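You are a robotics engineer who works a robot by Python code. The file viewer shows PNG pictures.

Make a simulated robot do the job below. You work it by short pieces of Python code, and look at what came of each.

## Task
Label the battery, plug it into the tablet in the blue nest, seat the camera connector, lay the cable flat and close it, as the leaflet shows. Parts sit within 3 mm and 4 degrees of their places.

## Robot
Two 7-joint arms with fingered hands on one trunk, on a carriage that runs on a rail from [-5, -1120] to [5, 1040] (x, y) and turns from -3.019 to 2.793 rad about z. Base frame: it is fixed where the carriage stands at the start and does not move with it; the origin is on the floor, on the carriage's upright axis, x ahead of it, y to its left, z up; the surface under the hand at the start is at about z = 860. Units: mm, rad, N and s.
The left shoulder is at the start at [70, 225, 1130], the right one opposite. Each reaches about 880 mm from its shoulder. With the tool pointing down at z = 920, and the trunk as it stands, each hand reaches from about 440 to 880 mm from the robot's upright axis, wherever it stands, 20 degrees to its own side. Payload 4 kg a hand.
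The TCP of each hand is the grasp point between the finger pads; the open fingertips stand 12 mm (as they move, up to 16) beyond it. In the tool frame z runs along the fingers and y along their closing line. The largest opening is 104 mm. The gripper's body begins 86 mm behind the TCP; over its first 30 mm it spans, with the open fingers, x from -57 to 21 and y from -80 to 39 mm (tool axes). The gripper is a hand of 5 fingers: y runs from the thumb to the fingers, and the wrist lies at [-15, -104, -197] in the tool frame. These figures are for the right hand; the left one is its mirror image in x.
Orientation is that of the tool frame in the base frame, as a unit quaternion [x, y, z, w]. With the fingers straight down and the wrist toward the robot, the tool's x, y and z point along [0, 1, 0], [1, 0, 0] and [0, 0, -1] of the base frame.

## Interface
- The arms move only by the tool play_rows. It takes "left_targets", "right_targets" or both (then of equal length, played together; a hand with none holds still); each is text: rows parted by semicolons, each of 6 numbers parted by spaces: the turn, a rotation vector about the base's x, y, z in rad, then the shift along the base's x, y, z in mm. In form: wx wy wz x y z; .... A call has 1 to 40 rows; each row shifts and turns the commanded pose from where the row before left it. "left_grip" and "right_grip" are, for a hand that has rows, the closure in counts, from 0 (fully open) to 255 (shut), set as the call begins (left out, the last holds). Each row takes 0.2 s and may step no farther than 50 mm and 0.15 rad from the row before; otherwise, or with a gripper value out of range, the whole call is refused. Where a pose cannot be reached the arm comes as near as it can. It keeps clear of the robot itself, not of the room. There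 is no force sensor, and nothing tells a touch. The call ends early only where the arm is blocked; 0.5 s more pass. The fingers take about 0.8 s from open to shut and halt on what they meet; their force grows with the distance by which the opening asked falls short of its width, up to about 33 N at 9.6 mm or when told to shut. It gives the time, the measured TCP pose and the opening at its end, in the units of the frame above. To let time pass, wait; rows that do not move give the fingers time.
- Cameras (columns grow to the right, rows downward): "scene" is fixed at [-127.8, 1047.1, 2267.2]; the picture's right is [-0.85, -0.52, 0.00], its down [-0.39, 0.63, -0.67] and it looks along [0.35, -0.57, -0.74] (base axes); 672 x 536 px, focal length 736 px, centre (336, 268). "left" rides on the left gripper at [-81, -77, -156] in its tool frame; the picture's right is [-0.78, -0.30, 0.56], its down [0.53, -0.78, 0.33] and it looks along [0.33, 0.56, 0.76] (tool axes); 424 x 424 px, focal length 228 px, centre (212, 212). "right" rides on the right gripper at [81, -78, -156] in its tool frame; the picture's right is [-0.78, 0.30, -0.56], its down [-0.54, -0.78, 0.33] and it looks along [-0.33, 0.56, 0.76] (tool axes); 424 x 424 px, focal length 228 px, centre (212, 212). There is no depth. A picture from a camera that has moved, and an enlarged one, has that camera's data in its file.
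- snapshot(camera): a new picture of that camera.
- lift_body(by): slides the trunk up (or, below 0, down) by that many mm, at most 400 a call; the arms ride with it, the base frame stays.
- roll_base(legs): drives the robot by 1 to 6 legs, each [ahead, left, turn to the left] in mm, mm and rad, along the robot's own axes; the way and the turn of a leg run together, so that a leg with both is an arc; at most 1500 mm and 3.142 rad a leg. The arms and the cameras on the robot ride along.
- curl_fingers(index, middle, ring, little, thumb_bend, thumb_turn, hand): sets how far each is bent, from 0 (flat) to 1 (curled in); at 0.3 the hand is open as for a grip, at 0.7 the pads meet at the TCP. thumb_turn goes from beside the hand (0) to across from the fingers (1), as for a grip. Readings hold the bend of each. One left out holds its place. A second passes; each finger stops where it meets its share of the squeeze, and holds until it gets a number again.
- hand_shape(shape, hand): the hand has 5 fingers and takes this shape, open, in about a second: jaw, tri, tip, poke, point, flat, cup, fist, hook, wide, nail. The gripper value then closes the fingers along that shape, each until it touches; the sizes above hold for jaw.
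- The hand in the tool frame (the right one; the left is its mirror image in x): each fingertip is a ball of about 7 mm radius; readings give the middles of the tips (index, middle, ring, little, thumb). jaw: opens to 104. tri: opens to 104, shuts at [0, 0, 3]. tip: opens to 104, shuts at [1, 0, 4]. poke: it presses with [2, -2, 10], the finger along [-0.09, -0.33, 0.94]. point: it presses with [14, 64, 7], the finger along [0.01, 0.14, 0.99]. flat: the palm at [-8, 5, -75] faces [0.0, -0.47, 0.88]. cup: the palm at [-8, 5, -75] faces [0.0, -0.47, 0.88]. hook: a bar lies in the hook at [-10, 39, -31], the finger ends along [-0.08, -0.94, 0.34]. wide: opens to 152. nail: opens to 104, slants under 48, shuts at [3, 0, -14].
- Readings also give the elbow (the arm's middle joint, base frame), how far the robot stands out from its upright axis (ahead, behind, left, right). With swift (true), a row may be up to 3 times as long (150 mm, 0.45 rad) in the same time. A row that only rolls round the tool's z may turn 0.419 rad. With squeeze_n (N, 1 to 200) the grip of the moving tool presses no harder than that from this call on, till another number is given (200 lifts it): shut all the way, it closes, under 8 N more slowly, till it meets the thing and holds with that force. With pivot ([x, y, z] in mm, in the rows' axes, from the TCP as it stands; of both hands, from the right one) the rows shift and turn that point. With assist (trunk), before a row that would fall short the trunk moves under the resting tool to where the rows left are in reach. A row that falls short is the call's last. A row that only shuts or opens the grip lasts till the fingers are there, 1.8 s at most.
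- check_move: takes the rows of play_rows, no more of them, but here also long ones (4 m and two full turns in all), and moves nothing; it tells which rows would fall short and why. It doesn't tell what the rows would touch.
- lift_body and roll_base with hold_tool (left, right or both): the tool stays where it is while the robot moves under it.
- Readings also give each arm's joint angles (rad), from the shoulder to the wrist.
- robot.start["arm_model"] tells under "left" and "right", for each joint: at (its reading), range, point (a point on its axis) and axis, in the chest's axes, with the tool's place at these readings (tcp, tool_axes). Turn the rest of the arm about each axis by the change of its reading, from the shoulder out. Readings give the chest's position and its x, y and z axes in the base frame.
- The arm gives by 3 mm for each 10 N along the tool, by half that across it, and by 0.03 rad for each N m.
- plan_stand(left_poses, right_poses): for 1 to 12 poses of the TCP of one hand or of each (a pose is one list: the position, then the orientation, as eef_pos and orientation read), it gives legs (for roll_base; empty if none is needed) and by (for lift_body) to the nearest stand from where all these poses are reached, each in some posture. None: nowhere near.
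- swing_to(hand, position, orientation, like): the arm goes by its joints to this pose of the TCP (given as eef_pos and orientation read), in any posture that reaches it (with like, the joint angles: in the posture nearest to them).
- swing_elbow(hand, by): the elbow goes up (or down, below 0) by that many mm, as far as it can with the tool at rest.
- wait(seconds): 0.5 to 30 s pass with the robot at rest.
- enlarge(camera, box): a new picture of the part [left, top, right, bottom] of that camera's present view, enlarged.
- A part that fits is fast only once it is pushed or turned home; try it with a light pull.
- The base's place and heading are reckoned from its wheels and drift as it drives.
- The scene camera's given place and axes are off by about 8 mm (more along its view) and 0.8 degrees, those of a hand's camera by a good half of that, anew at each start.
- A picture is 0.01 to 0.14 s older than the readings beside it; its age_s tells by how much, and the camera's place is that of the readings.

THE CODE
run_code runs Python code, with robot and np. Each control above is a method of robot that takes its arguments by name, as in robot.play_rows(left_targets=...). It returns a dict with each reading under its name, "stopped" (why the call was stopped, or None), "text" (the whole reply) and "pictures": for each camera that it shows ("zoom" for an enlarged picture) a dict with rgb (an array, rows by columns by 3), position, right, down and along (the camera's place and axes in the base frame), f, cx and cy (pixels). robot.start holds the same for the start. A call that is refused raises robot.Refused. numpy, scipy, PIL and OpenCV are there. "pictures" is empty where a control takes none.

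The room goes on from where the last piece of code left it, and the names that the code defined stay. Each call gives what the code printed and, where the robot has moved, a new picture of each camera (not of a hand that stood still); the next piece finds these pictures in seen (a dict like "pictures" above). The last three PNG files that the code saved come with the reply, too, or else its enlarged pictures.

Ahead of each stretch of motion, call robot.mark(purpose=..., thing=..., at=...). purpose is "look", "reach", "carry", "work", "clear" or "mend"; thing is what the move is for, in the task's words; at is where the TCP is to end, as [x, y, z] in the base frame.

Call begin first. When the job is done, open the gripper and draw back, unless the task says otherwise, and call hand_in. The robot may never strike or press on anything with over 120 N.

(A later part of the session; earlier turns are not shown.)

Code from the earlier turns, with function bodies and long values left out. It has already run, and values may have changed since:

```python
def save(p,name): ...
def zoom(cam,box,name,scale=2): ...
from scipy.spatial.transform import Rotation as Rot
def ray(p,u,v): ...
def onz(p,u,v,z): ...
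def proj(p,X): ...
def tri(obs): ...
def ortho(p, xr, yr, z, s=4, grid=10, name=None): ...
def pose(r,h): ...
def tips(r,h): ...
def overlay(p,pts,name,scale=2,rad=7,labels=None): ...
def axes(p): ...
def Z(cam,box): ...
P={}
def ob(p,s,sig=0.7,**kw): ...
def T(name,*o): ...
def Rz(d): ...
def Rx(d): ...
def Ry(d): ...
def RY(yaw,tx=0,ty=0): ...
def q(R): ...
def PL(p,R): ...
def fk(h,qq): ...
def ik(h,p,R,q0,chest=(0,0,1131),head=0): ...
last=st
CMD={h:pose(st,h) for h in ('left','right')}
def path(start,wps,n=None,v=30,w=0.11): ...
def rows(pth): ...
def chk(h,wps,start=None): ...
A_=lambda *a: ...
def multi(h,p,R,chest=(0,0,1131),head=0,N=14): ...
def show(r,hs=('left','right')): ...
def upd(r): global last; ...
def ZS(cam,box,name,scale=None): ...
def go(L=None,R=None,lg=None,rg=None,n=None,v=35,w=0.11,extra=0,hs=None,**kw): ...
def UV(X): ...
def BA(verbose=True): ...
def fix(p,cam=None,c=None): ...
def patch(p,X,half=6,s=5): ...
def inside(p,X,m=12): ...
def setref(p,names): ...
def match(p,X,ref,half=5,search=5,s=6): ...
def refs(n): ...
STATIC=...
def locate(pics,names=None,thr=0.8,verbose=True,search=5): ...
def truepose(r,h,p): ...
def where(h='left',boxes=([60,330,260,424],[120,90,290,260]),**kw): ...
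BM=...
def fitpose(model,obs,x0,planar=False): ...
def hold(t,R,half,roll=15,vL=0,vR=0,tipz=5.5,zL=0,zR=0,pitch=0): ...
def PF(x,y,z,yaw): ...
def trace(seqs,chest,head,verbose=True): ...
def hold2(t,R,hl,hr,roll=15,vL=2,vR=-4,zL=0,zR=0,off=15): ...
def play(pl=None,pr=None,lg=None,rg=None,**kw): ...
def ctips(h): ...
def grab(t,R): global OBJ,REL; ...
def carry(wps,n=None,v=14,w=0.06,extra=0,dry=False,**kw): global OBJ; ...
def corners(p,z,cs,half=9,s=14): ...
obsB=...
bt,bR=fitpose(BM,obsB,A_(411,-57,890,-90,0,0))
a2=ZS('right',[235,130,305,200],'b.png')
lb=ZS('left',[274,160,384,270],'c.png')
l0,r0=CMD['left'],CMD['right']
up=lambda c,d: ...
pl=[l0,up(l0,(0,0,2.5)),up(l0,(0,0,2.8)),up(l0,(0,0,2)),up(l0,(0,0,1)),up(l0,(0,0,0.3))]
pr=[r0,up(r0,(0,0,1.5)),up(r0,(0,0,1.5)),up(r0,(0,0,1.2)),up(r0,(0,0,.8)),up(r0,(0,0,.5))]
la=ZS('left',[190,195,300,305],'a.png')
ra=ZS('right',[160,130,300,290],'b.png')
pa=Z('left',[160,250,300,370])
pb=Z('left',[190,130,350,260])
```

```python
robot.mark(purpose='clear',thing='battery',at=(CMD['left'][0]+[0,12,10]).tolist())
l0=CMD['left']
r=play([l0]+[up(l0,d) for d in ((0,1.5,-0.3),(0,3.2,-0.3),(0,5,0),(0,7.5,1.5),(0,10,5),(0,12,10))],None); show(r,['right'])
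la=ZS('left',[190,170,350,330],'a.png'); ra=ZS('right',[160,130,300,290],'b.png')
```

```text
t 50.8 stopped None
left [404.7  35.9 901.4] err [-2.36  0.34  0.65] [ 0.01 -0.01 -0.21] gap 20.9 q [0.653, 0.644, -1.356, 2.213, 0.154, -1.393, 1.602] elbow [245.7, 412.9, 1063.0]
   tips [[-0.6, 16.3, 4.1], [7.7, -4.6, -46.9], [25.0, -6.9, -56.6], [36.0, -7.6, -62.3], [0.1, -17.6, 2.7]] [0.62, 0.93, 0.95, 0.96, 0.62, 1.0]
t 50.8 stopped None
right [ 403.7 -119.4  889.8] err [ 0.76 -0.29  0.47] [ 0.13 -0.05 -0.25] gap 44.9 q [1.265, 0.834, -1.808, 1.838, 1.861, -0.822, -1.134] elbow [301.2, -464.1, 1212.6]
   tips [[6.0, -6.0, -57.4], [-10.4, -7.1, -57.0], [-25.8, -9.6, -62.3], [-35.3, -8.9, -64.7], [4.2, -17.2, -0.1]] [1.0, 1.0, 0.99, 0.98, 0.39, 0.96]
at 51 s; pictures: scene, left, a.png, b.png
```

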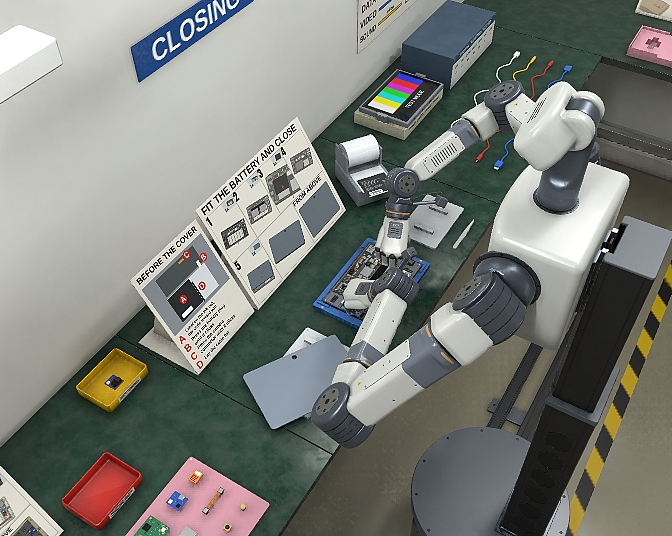

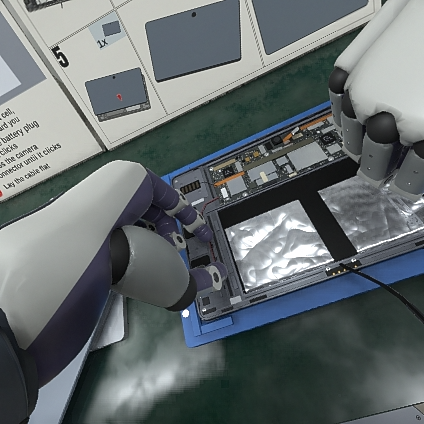

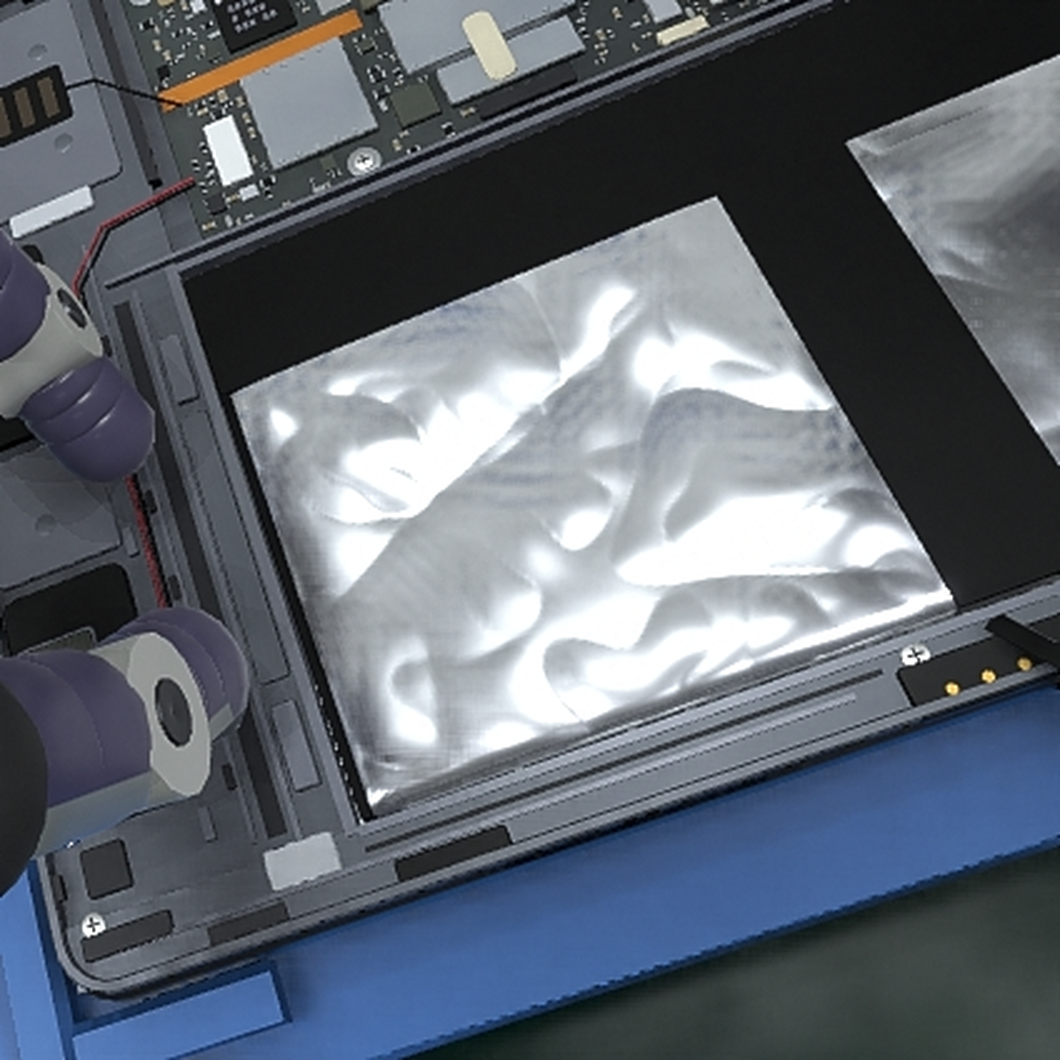

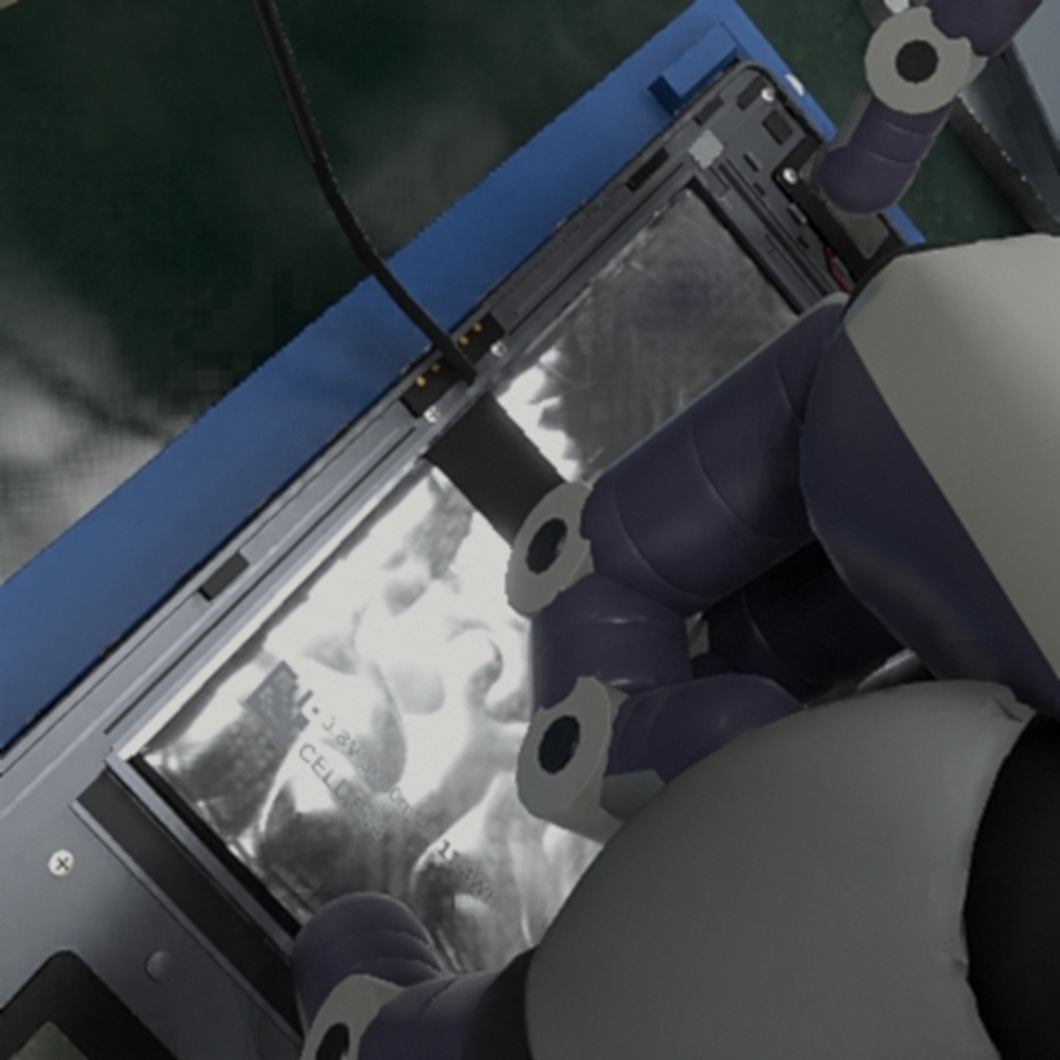

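```python
pa=Z('left',[170,240,370,350]);pb=Z('left',[180,120,350,240]);locate([pa,pb,la]); locate([ra,Z('right',[70,230,280,424])])
lb=ZS('left',[284,160,404,280],'a.png')
obsB=[(la,2.5,dict(c1in=(717,196),c1far=(229,397),c2in=(846,144),c1near=(955,600))),(ra,2.5,dict(c1near=(495,395),c2near=(429,460),batC=(692,183),batD=(132,757)))]
bt,bR=fitpose(BM,obsB,A_(411,-57,880,-90,0,0))
print({n:(bt+bR@BM[n]).round(1).tolist() for n in ('batA','batB','batC','batD')})
s3=ZS('scene',[322,230,434,320],'c.png')
```

```text
14 pts [('ndotNL', 0.5), ('scrJ', 0.6), ('scrH', 0.2), ('scrF', 1.1), ('scrG', 1.8), ('scrFL', 0.6), ('scrM', 0.5), ('dimple1', 0.5), ('dimple2', 0.6), ('scrG', 1.9), ('scrJ', 0.6), ('scrH', 0.3), ('dimple1', 0.6), ('dimple2', 0.3)] [0.11 0.06 0.08] [-0.38  1.72  0.63]
12 pts [('ndotNL', 0.9), ('scrB', 0.7), ('scrJ', 0.7), ('scrN', 0.9), ('scrH', 1.3), ('ndotNR', 0.6), ('scrA', 1.2), ('scrB', 0.4), ('scrC', 2.5), ('scrD', 0.7), ('scrE', 0.6), ('disc', 0.5)] [-0.03 -0.04  0.06] [ 0.4  -0.67  0.7 ]
pose [410.64 -56.27 876.66 -90.09   0.    -1.32] rms px 0.99
{'batA': [450.9, 21.4, 875.7], 'batB': [450.6, -134.1, 875.7], 'batC': [370.8, 21.3, 877.6], 'batD': [370.4, -133.9, 877.6]}
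at 51 s; pictures: a.png, c.png
```

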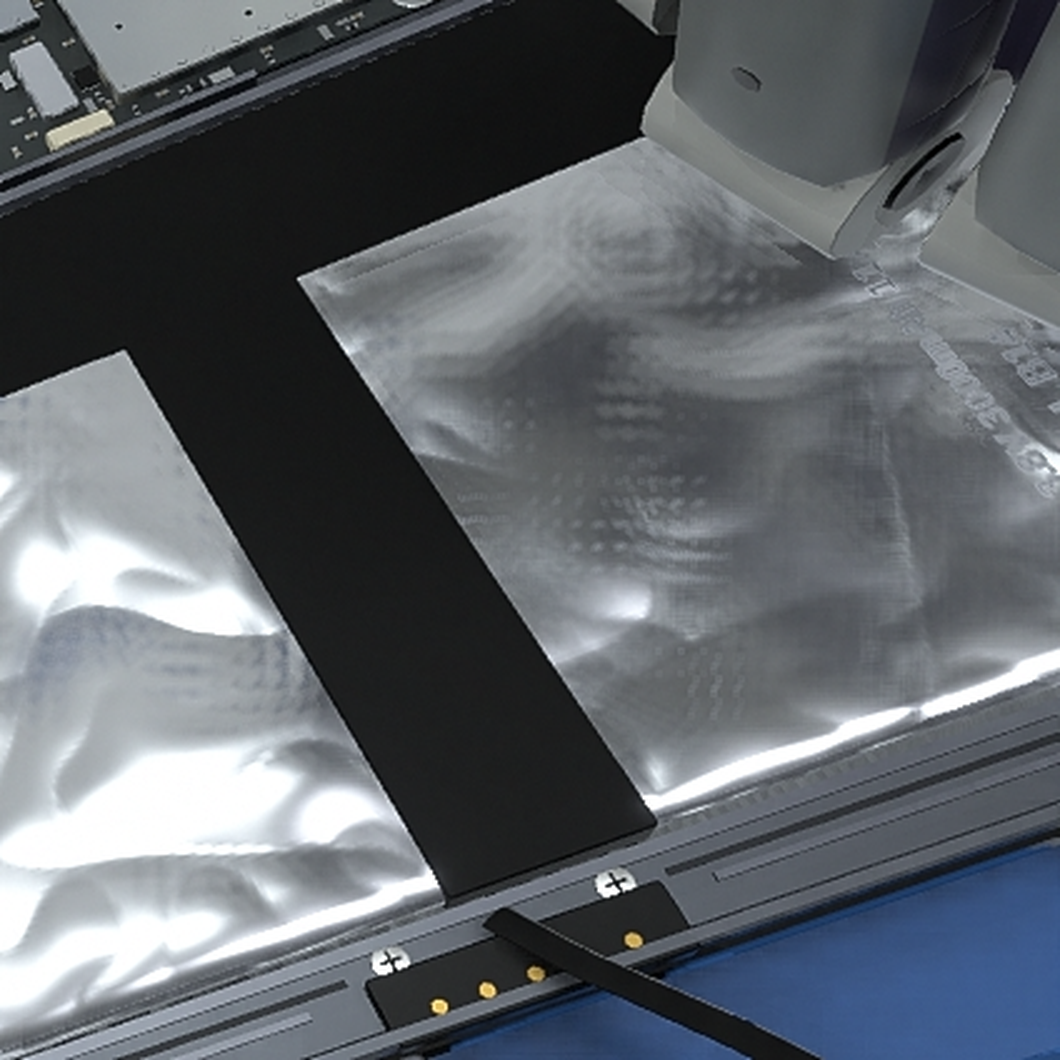

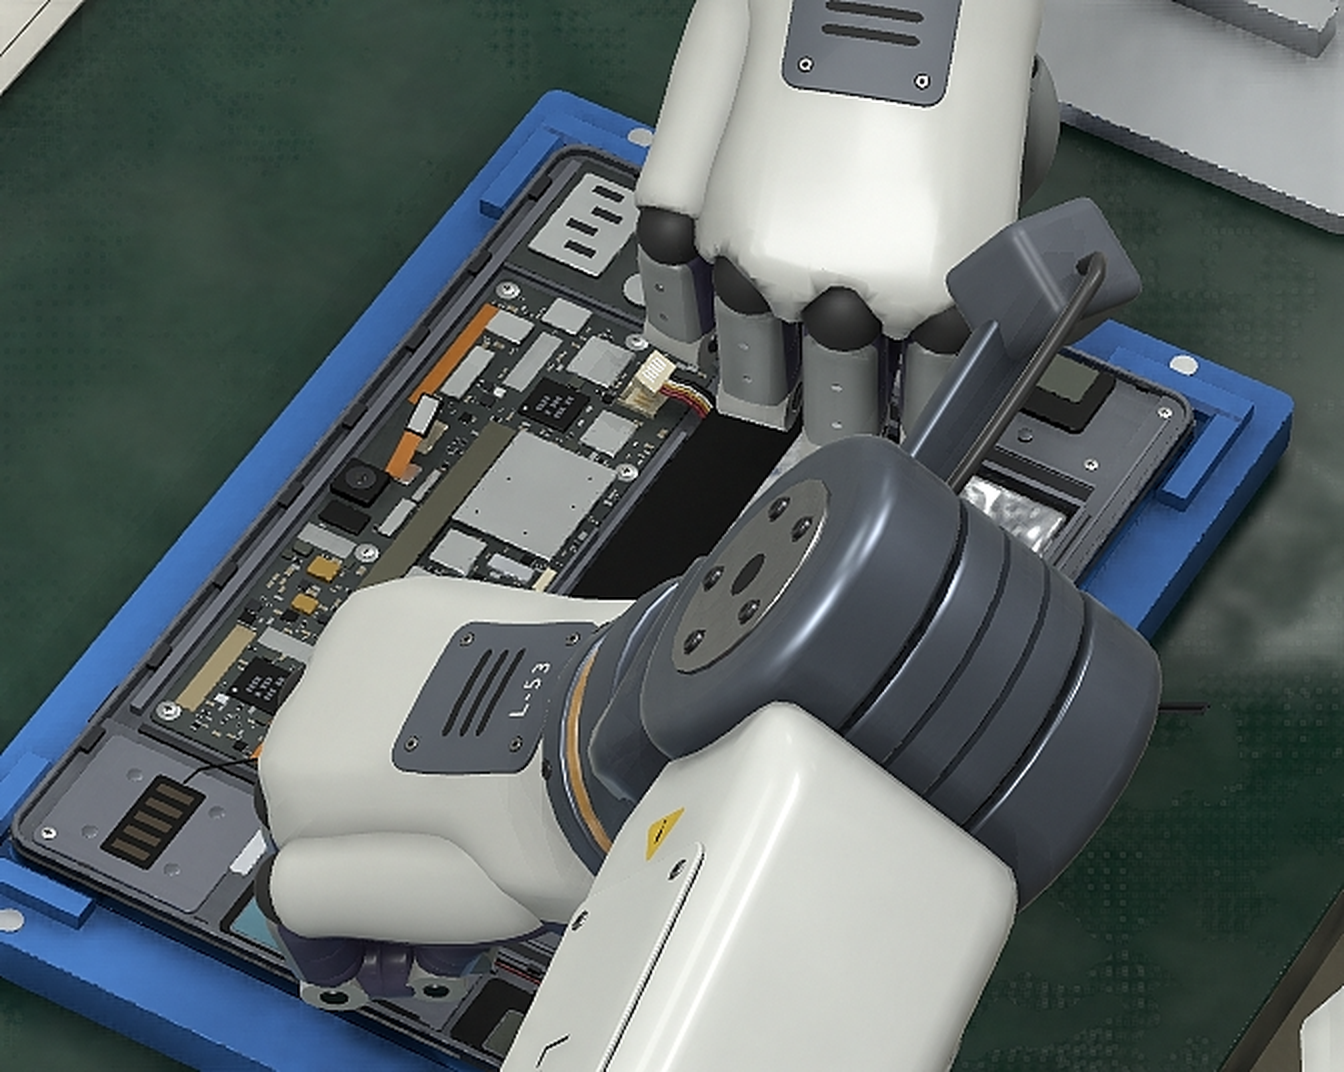

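```python
overlay(fix(a2),[A_(393.31,28.26,889.39),A_(393.31,28.26,884.39)],'a.png',2.5)
t,R=truepose(last,'left',la); tl=t+np.array(last['left_fingertips'])@R.T
rz=Z('right',[255,115,325,185]); overlay(fix(rz),[tl[4],tl[4]-[0,0,5]],'b.png',2.5)
lz=Z('left',[170,205,260,295]); overlay(fix(lz),[tl[0],tl[4]],'c.png',2.5)
print(tl)
```

```text
[[420.37  35.79 896.29]
 [399.08  56.64 943.4 ]
 [395.96  75.79 948.08]
 [394.74  87.88 950.6 ]
 [386.47  35.29 897.87]]
at 51 s; pictures: a.png, b.png, c.png
```

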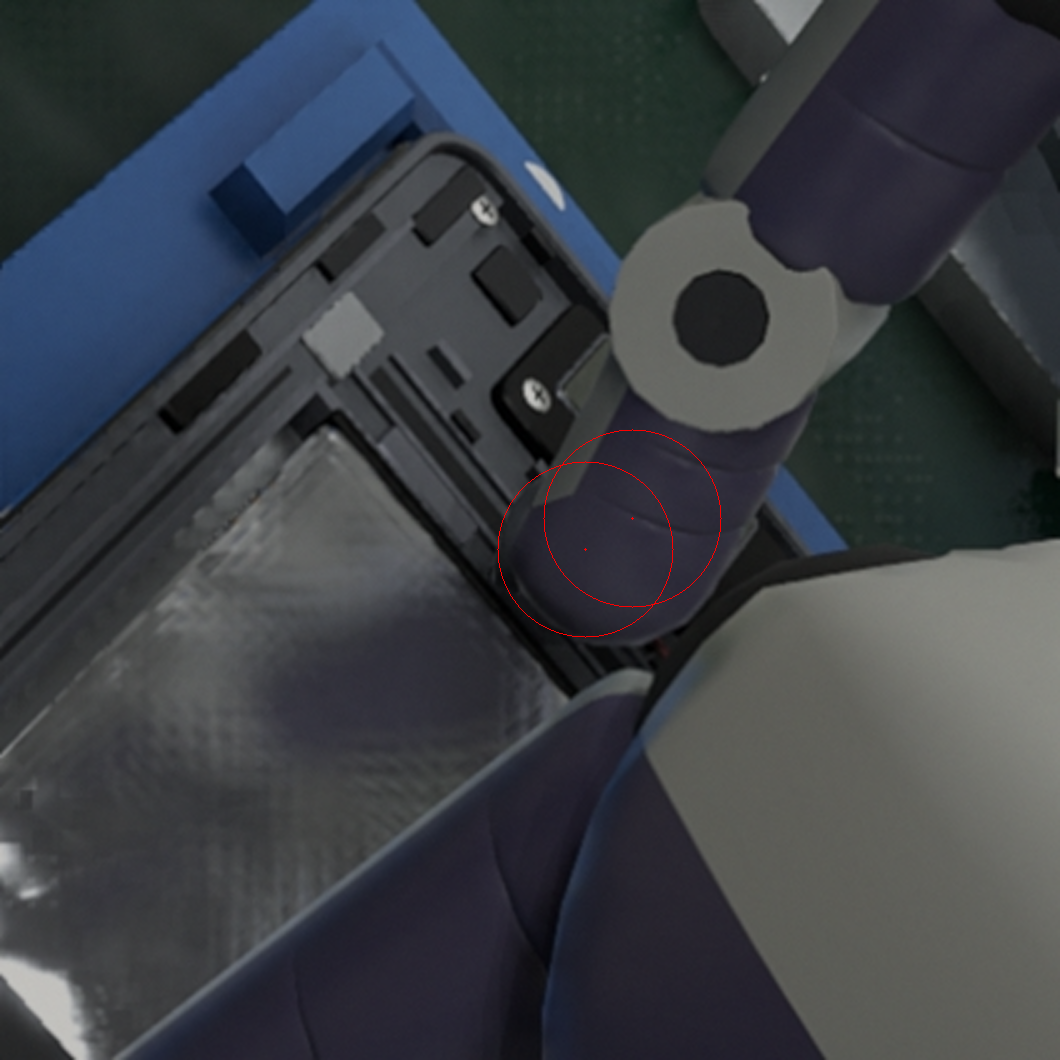

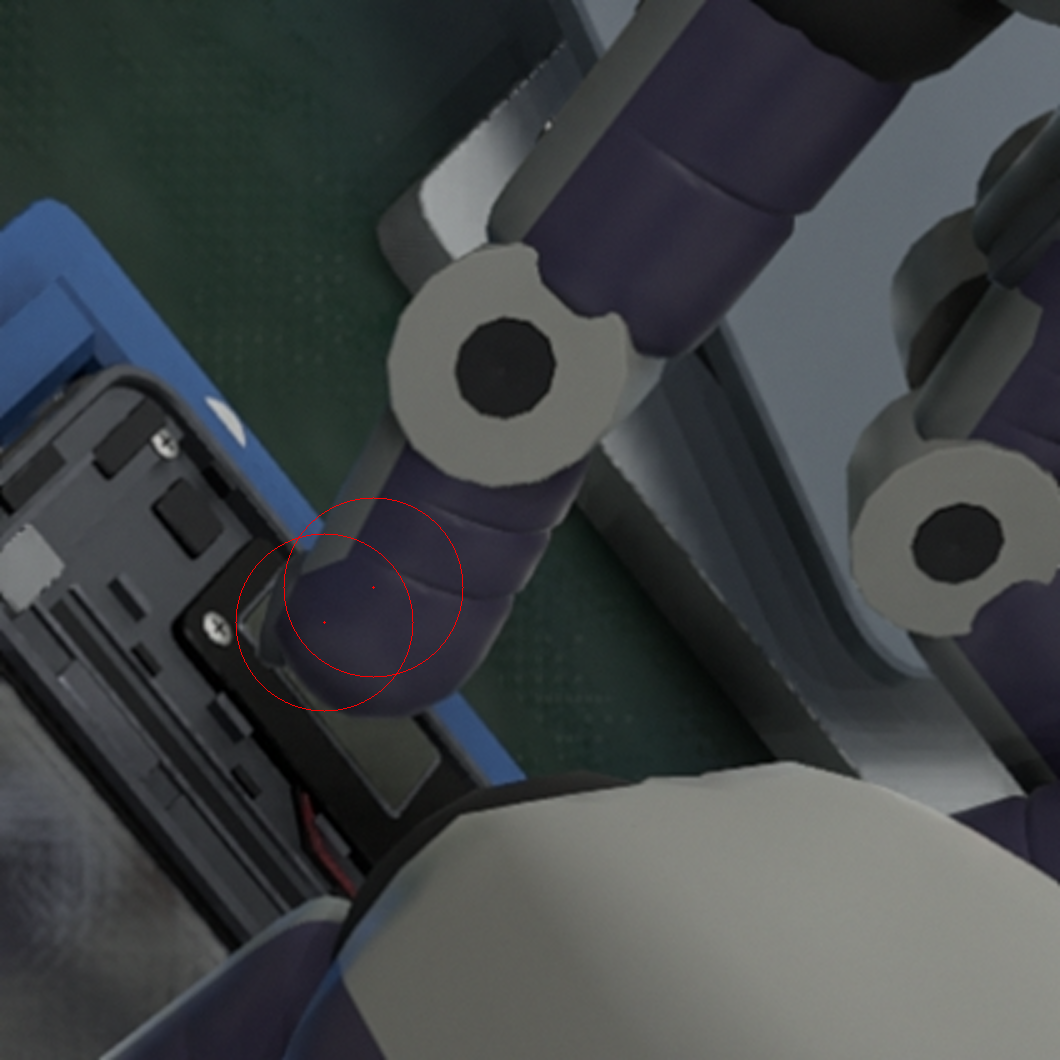

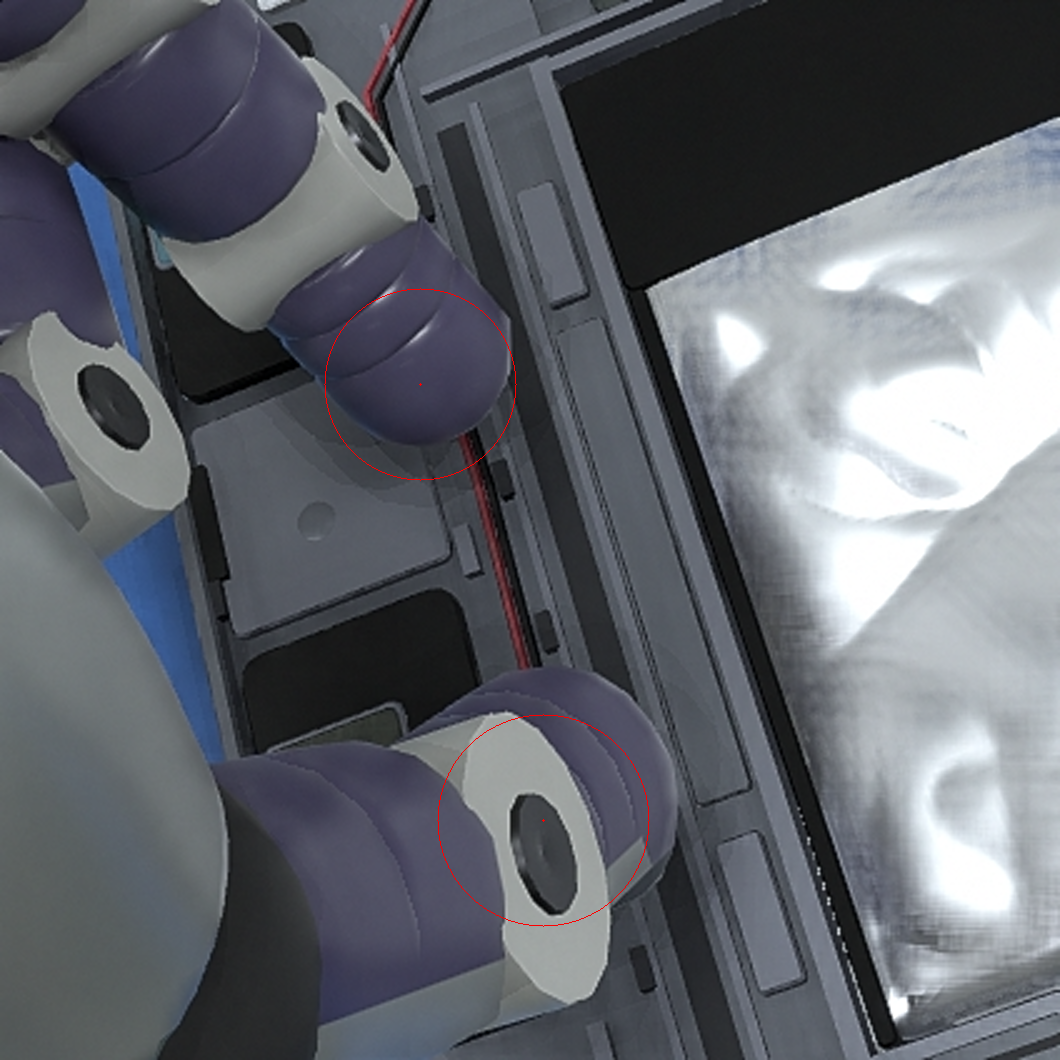

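```python
lu=(P['lab1']+P['lab2']-P['lab3']-P['lab4'])[:2]; lu/=np.linalg.norm(lu); ll=A_(-lu[1],lu[0]); lf=((P['lab3']+P['lab4'])/2); lyaw=np.degrees(np.arctan2(lu[1],lu[0])); print(lf,lyaw)
gl=lf[:2]+13*lu
robot.mark(purpose='work',thing='battery',at=[410,-57,885])
RL=RY(-15)
pl=path(CMD['left'],[(A_(408,15,912),RY(-5,0,8)),(A_(410,-45,905),RL),(A_(410,-57,896),RL,8)],9)
pl+=[(A_(410,-57,z),RL) for z in (892,889,886.5,884.5,884.5)]
pr=path(CMD['right'],[(CMD['right'][0]+[2,-12,22],CMD['right'][1],15),(A_(470,-240,965),RY(80)),(A_(gl[0]-8,gl[1]+6,985),RY(lyaw+90))],14)
print(robot.check_move(left_targets=rows(pl),right_targets=rows(pr))['text'])
r=play(pl,pr)
la=ZS('left',[170,170,400,400],'a.png')
```

```text
[ 559.35 -323.4   918.9 ] -33.986760216969884
every row is in reach
left fingertips at the last pose, as now bent (base frame): [[426.0, -61.0, 880.0], [408.0, -48.0, 931.0], [410.0, -31.0, 940.0], [412.0, -20.0, 946.0], [393.0, -52.0, 881.0]]
right fingertips at the last pose, as now bent (base frame): [[554.0, -326.0, 1043.0], [566.0, -336.0, 1042.0], [577.0, -347.0, 1047.0], [586.0, -353.0, 1049.0], [549.0, -336.0, 984.0]]
t 54.1 stopped None
left [411.1 -59.5 889. ] err [ 1.1 -2.5  4.5] [-0.27 -0.21  0.21] gap 18.6 q [0.806, 0.293, -1.506, 1.967, 0.201, -1.524, 1.325] elbow [310.3, 302.7, 1061.2]
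   tips [[-0.8, 10.6, 1.6], [8.3, -4.1, -47.7], [25.3, -7.1, -57.3], [36.6, -8.1, -63.1], [-1.0, -10.4, 0.9]] [0.69, 0.93, 0.96, 0.97, 0.64, 1.0]
right [ 560.2 -324.5  986.7] err [-1.93  0.16  1.7 ] [0.1  0.33 0.05] gap 44.9 q [1.464, 1.145, -1.745, 1.555, 1.997, -0.791, -0.803] elbow [223.8, -526.2, 1267.9]
   tips [[6.0, -6.0, -57.4], [-10.4, -7.1, -57.0], [-25.8, -9.6, -62.3], [-35.3, -8.9, -64.7], [4.2, -17.2, -0.1]] [1.0, 1.0, 0.99, 0.98, 0.39, 0.96]
at 54 s; pictures: scene, right, left, a.png
```

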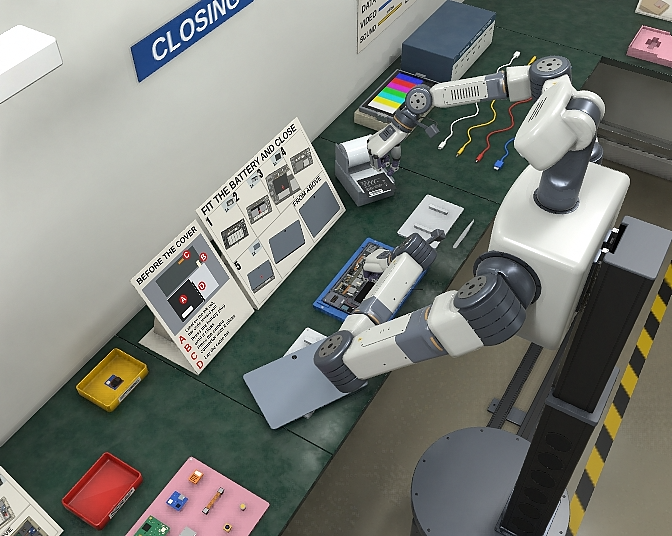

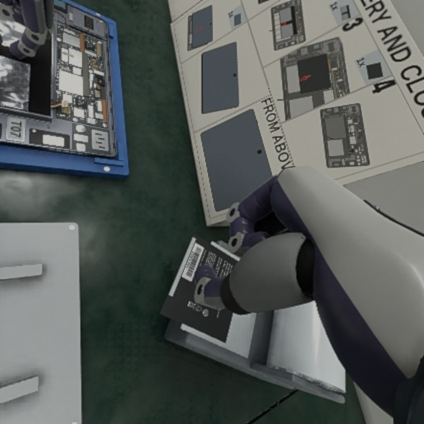

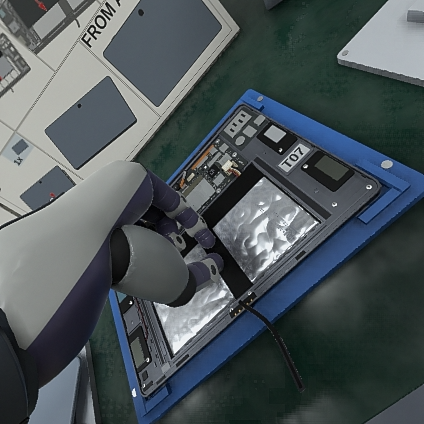

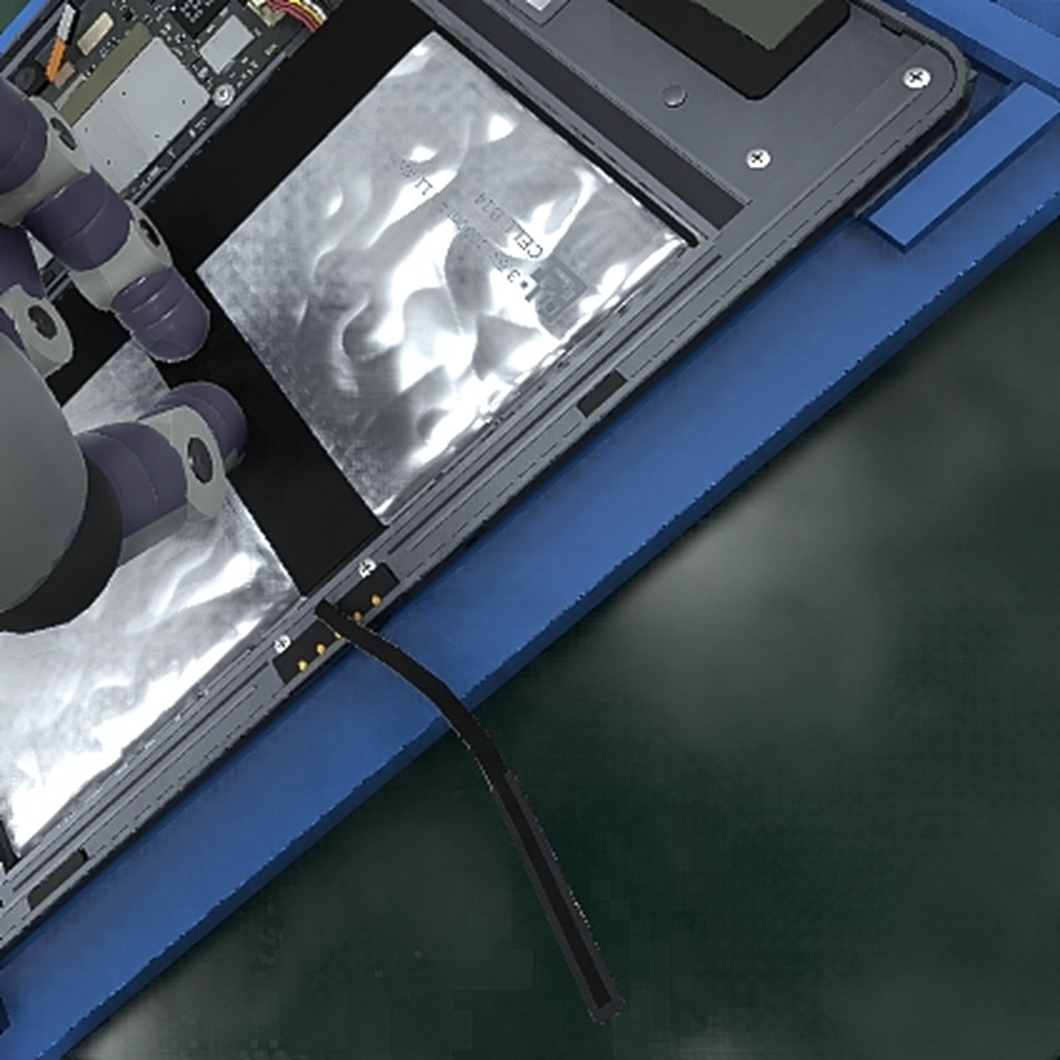

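```python
robot.mark(purpose='reach',thing='label',at=[gl[0],gl[1],922])
r=upd(robot.hand_shape(shape='tip',hand='right')); show(r,['right'])
Rlab=RY(lyaw+90)
pl=path(CMD['left'],[(A_(410,-57,905),RL,10),(A_(425,-45,950),RY(-32))],7)
pr=path(CMD['right'],[(A_(gl[0],gl[1],958),Rlab),(A_(gl[0],gl[1],942),Rlab,10)],7)
r=play(pl,pr,rg=8,squeeze_n=200)
ra=ZS('right',[130,160,330,360],'a.png'); la=ZS('left',[220,0,370,150],'b.png'); sa=ZS('scene',[325,130,425,210],'c.png')
```

```text
t 55.0 stopped None
right [ 560.6 -322.4  986.7] err [-1.53  2.26  1.7 ] [-0.04  0.25  0.16] gap 94.9 q [1.464, 1.145, -1.745, 1.557, 1.995, -0.789, -0.801] elbow [228.4, -526.5, 1271.4]
   tips [[2.2, 53.9, 4.0], [-9.1, -3.3, -48.0], [-24.3, -9.7, -57.4], [-36.3, -9.0, -61.4], [-0.4, -57.7, 2.0]] [0.34, 0.93, 0.97, 0.97, 0.32, 0.97]
t 57.0 stopped None
left [426.4 -44.6 950.6] err [1.4 0.4 0.6] [-0.06  0.1  -0.1 ] gap 17.3 q [0.958, 0.408, -1.435, 2.079, 0.469, -1.384, 1.035] elbow [332.6, 342.3, 1108.3]
   tips [[-0.4, 17.3, 4.0], [8.3, -4.1, -47.7], [25.2, -7.9, -55.1], [35.6, -8.0, -62.0], [-0.2, -18.6, 3.2]] [0.61, 0.93, 0.95, 0.96, 0.63, 1.0]
right [ 569.7 -330.1  942.3] err [-0.43  0.56  0.3 ] [-0.12  0.4   0.16] gap 93.9 q [1.36, 1.094, -1.723, 1.457, 2.037, -0.742, -0.904] elbow [239.3, -519.9, 1250.6]
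   tips [[1.0, 54.9, 2.4], [-8.7, -4.2, -47.2], [-24.1, -7.2, -55.2], [-35.8, -7.9, -61.4], [-0.4, -57.7, 2.0]] [0.32, 0.93, 0.95, 0.96, 0.35, 0.97]
at 59 s; pictures: scene, right, left, a.png, b.png, c.png
```

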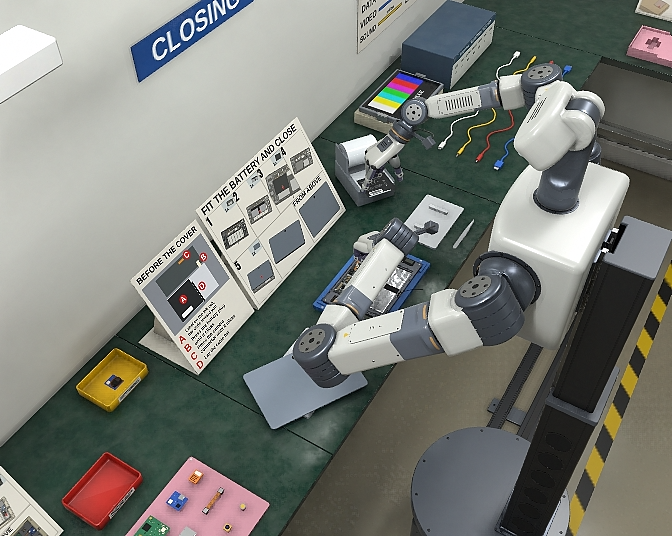

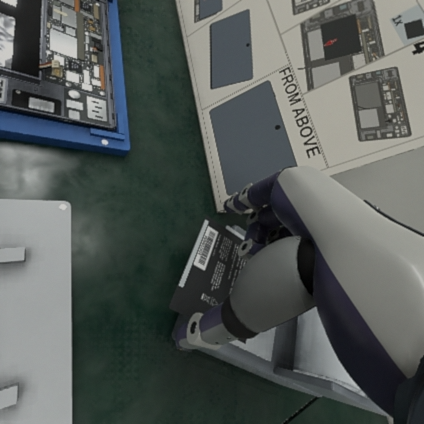

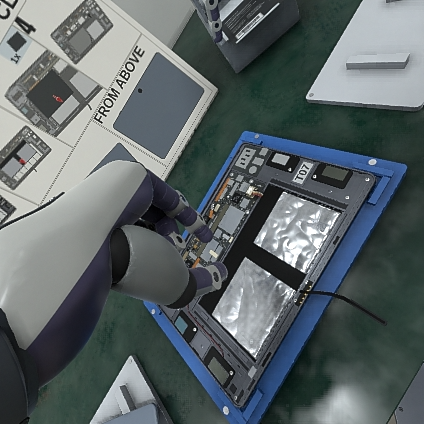

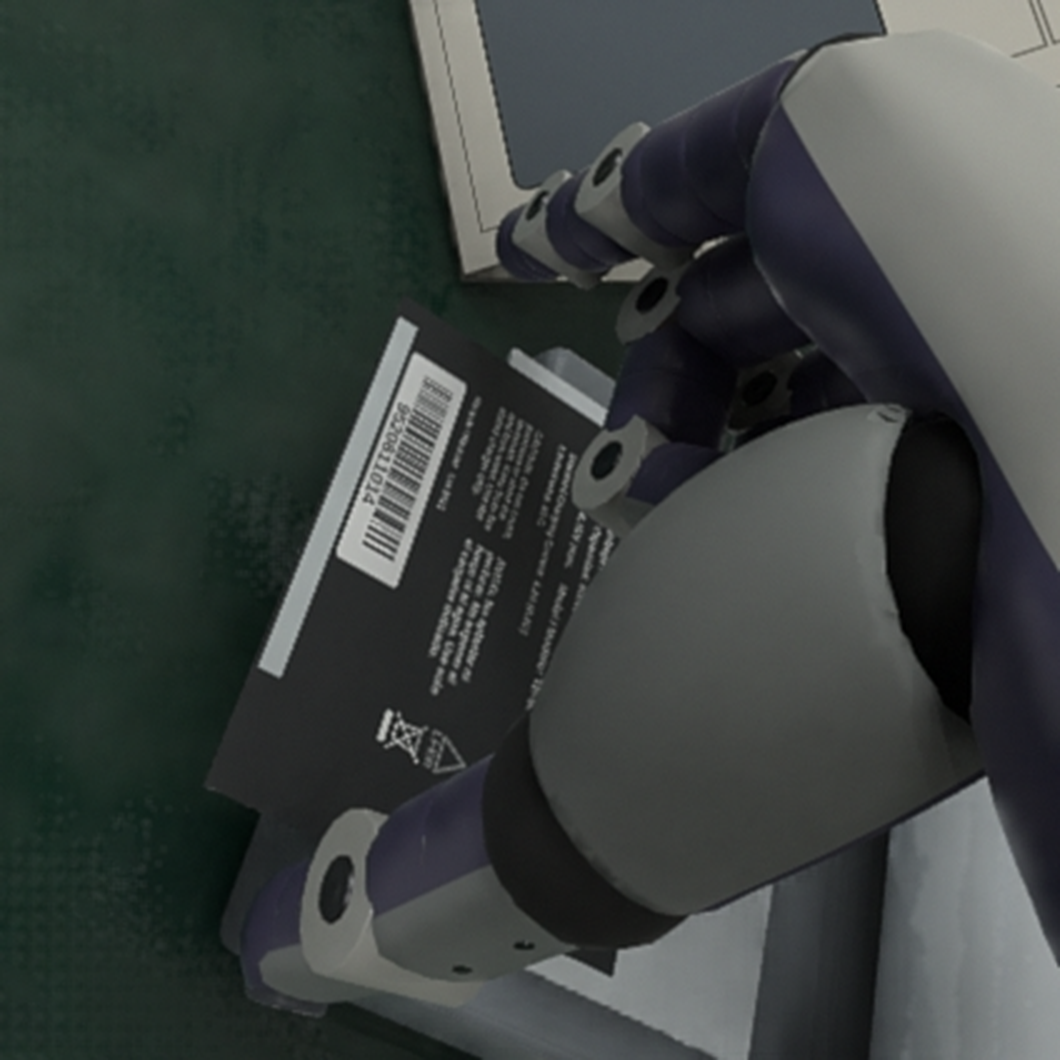

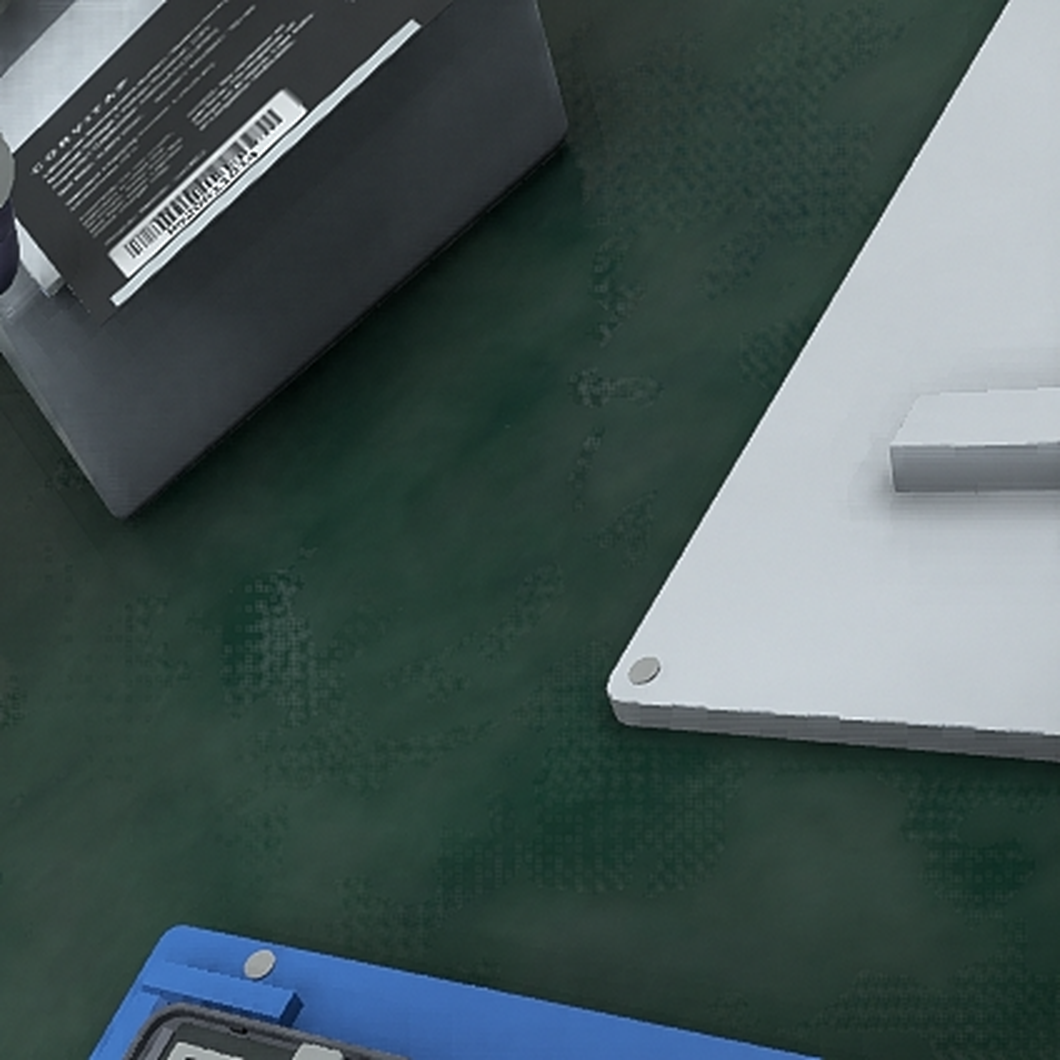

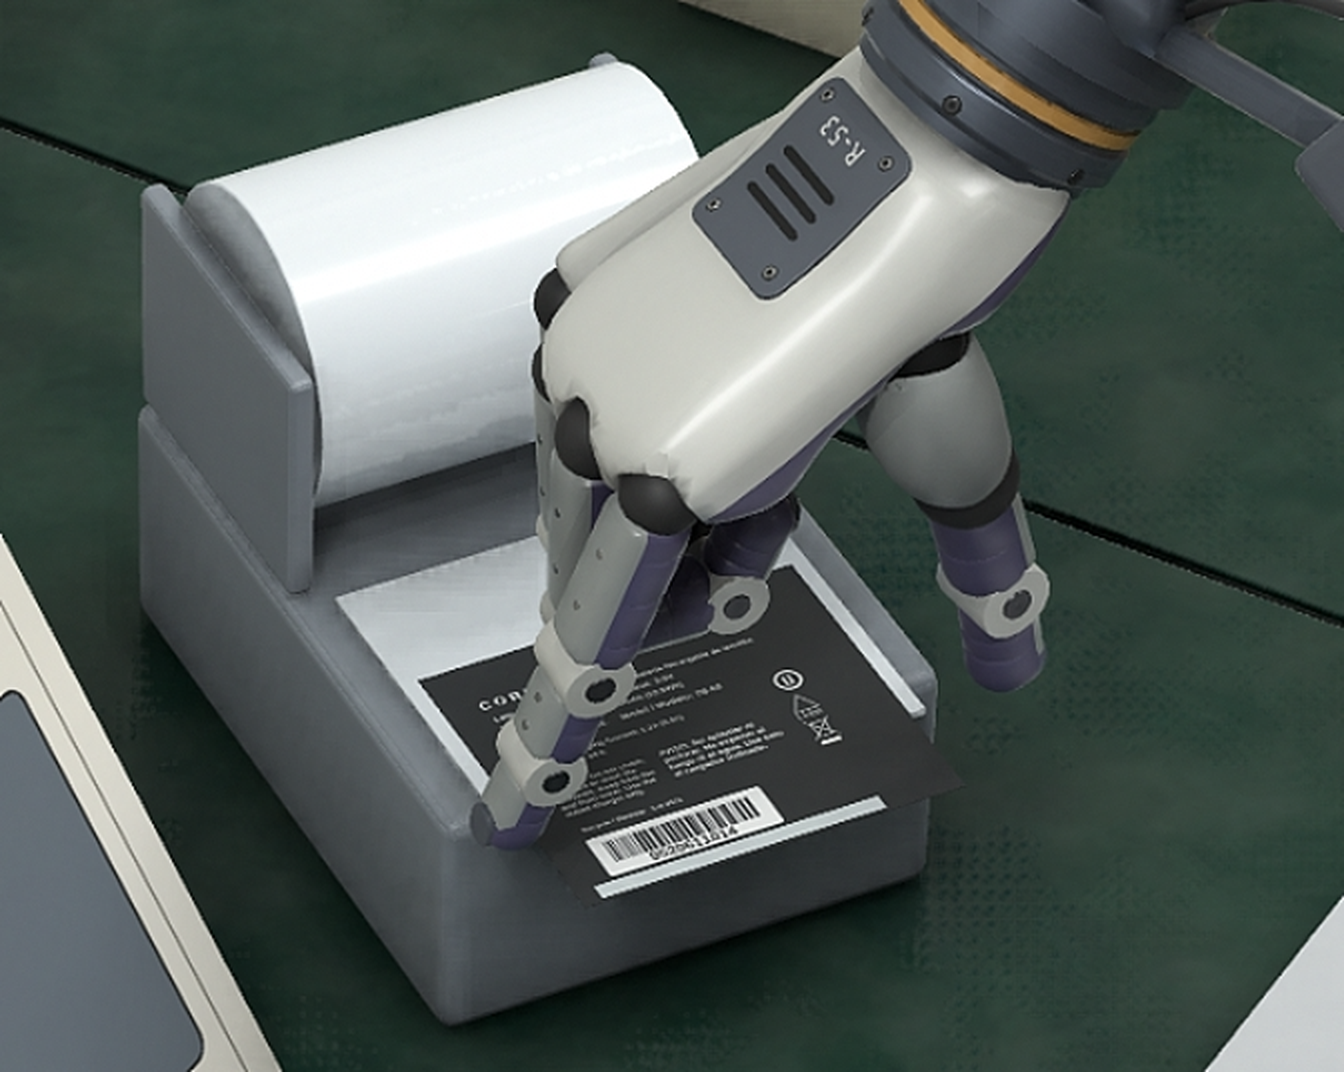

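```python
LM={n:None for n in ('lab1','lab2','lab3','lab4','st1','st2','li')}
lc=(P['lab1']+P['lab2']+P['lab3']+P['lab4'])/4; LR=Rz(lyaw-90)
for n in LM: LM[n]=LR.T@(P[n]-lc); LM[n][2]=0
print({n:v.round(1).tolist() for n,v in LM.items()})
rb=Z('right',[0,60,140,230])
locate([ra,rb],names=STATIC+['st1','st2','li','lab3','lin4','lfBR'])
t,R=truepose(last,'right',ra); print(t-CMD['right'][0],np.degrees(Rot.from_matrix(R@CMD['right'][1].T).as_rotvec()))
tr=t+np.array(last['right_fingertips'])@R.T; print((tr[[0,4]]-lc)@LR)
overlay(fix(sa),tr[[0,4]],'a.png'); overlay(fix(ra),list(tr[[0,4]])+[P[n] for n in ('lab3','lab4','st1','st2')],'b.png',2.5)
```

```text
{'lab1': [-44.0, 39.0, 0.0], 'lab2': [44.0, 39.1, 0.0], 'lab3': [44.0, -39.0, 0.0], 'lab4': [-44.0, -39.1, 0.0], 'st1': [-39.8, -38.1, 0.0], 'st2': [26.1, -38.1, 0.0], 'li': [26.0, 6.1, 0.0]}
10 pts [('st1', 0.9), ('st2', 0.5), ('lab3', 0.8), ('lin4', 0.6), ('lfBR', 0.6), ('ndotFR', 0.7), ('scrD', 0.6), ('scrE', 1.2), ('scrFR', 0.3), ('disc', 0.2)] [ 0.05 -0.12  0.01] [0.24 0.49 0.22]
[-0.4   0.36 -0.09] [-0.07  0.5   0.23]
[[-54.95 -27.85  20.12]
 [ 57.64 -26.    21.18]]
at 61 s; pictures: a.png, b.png
```

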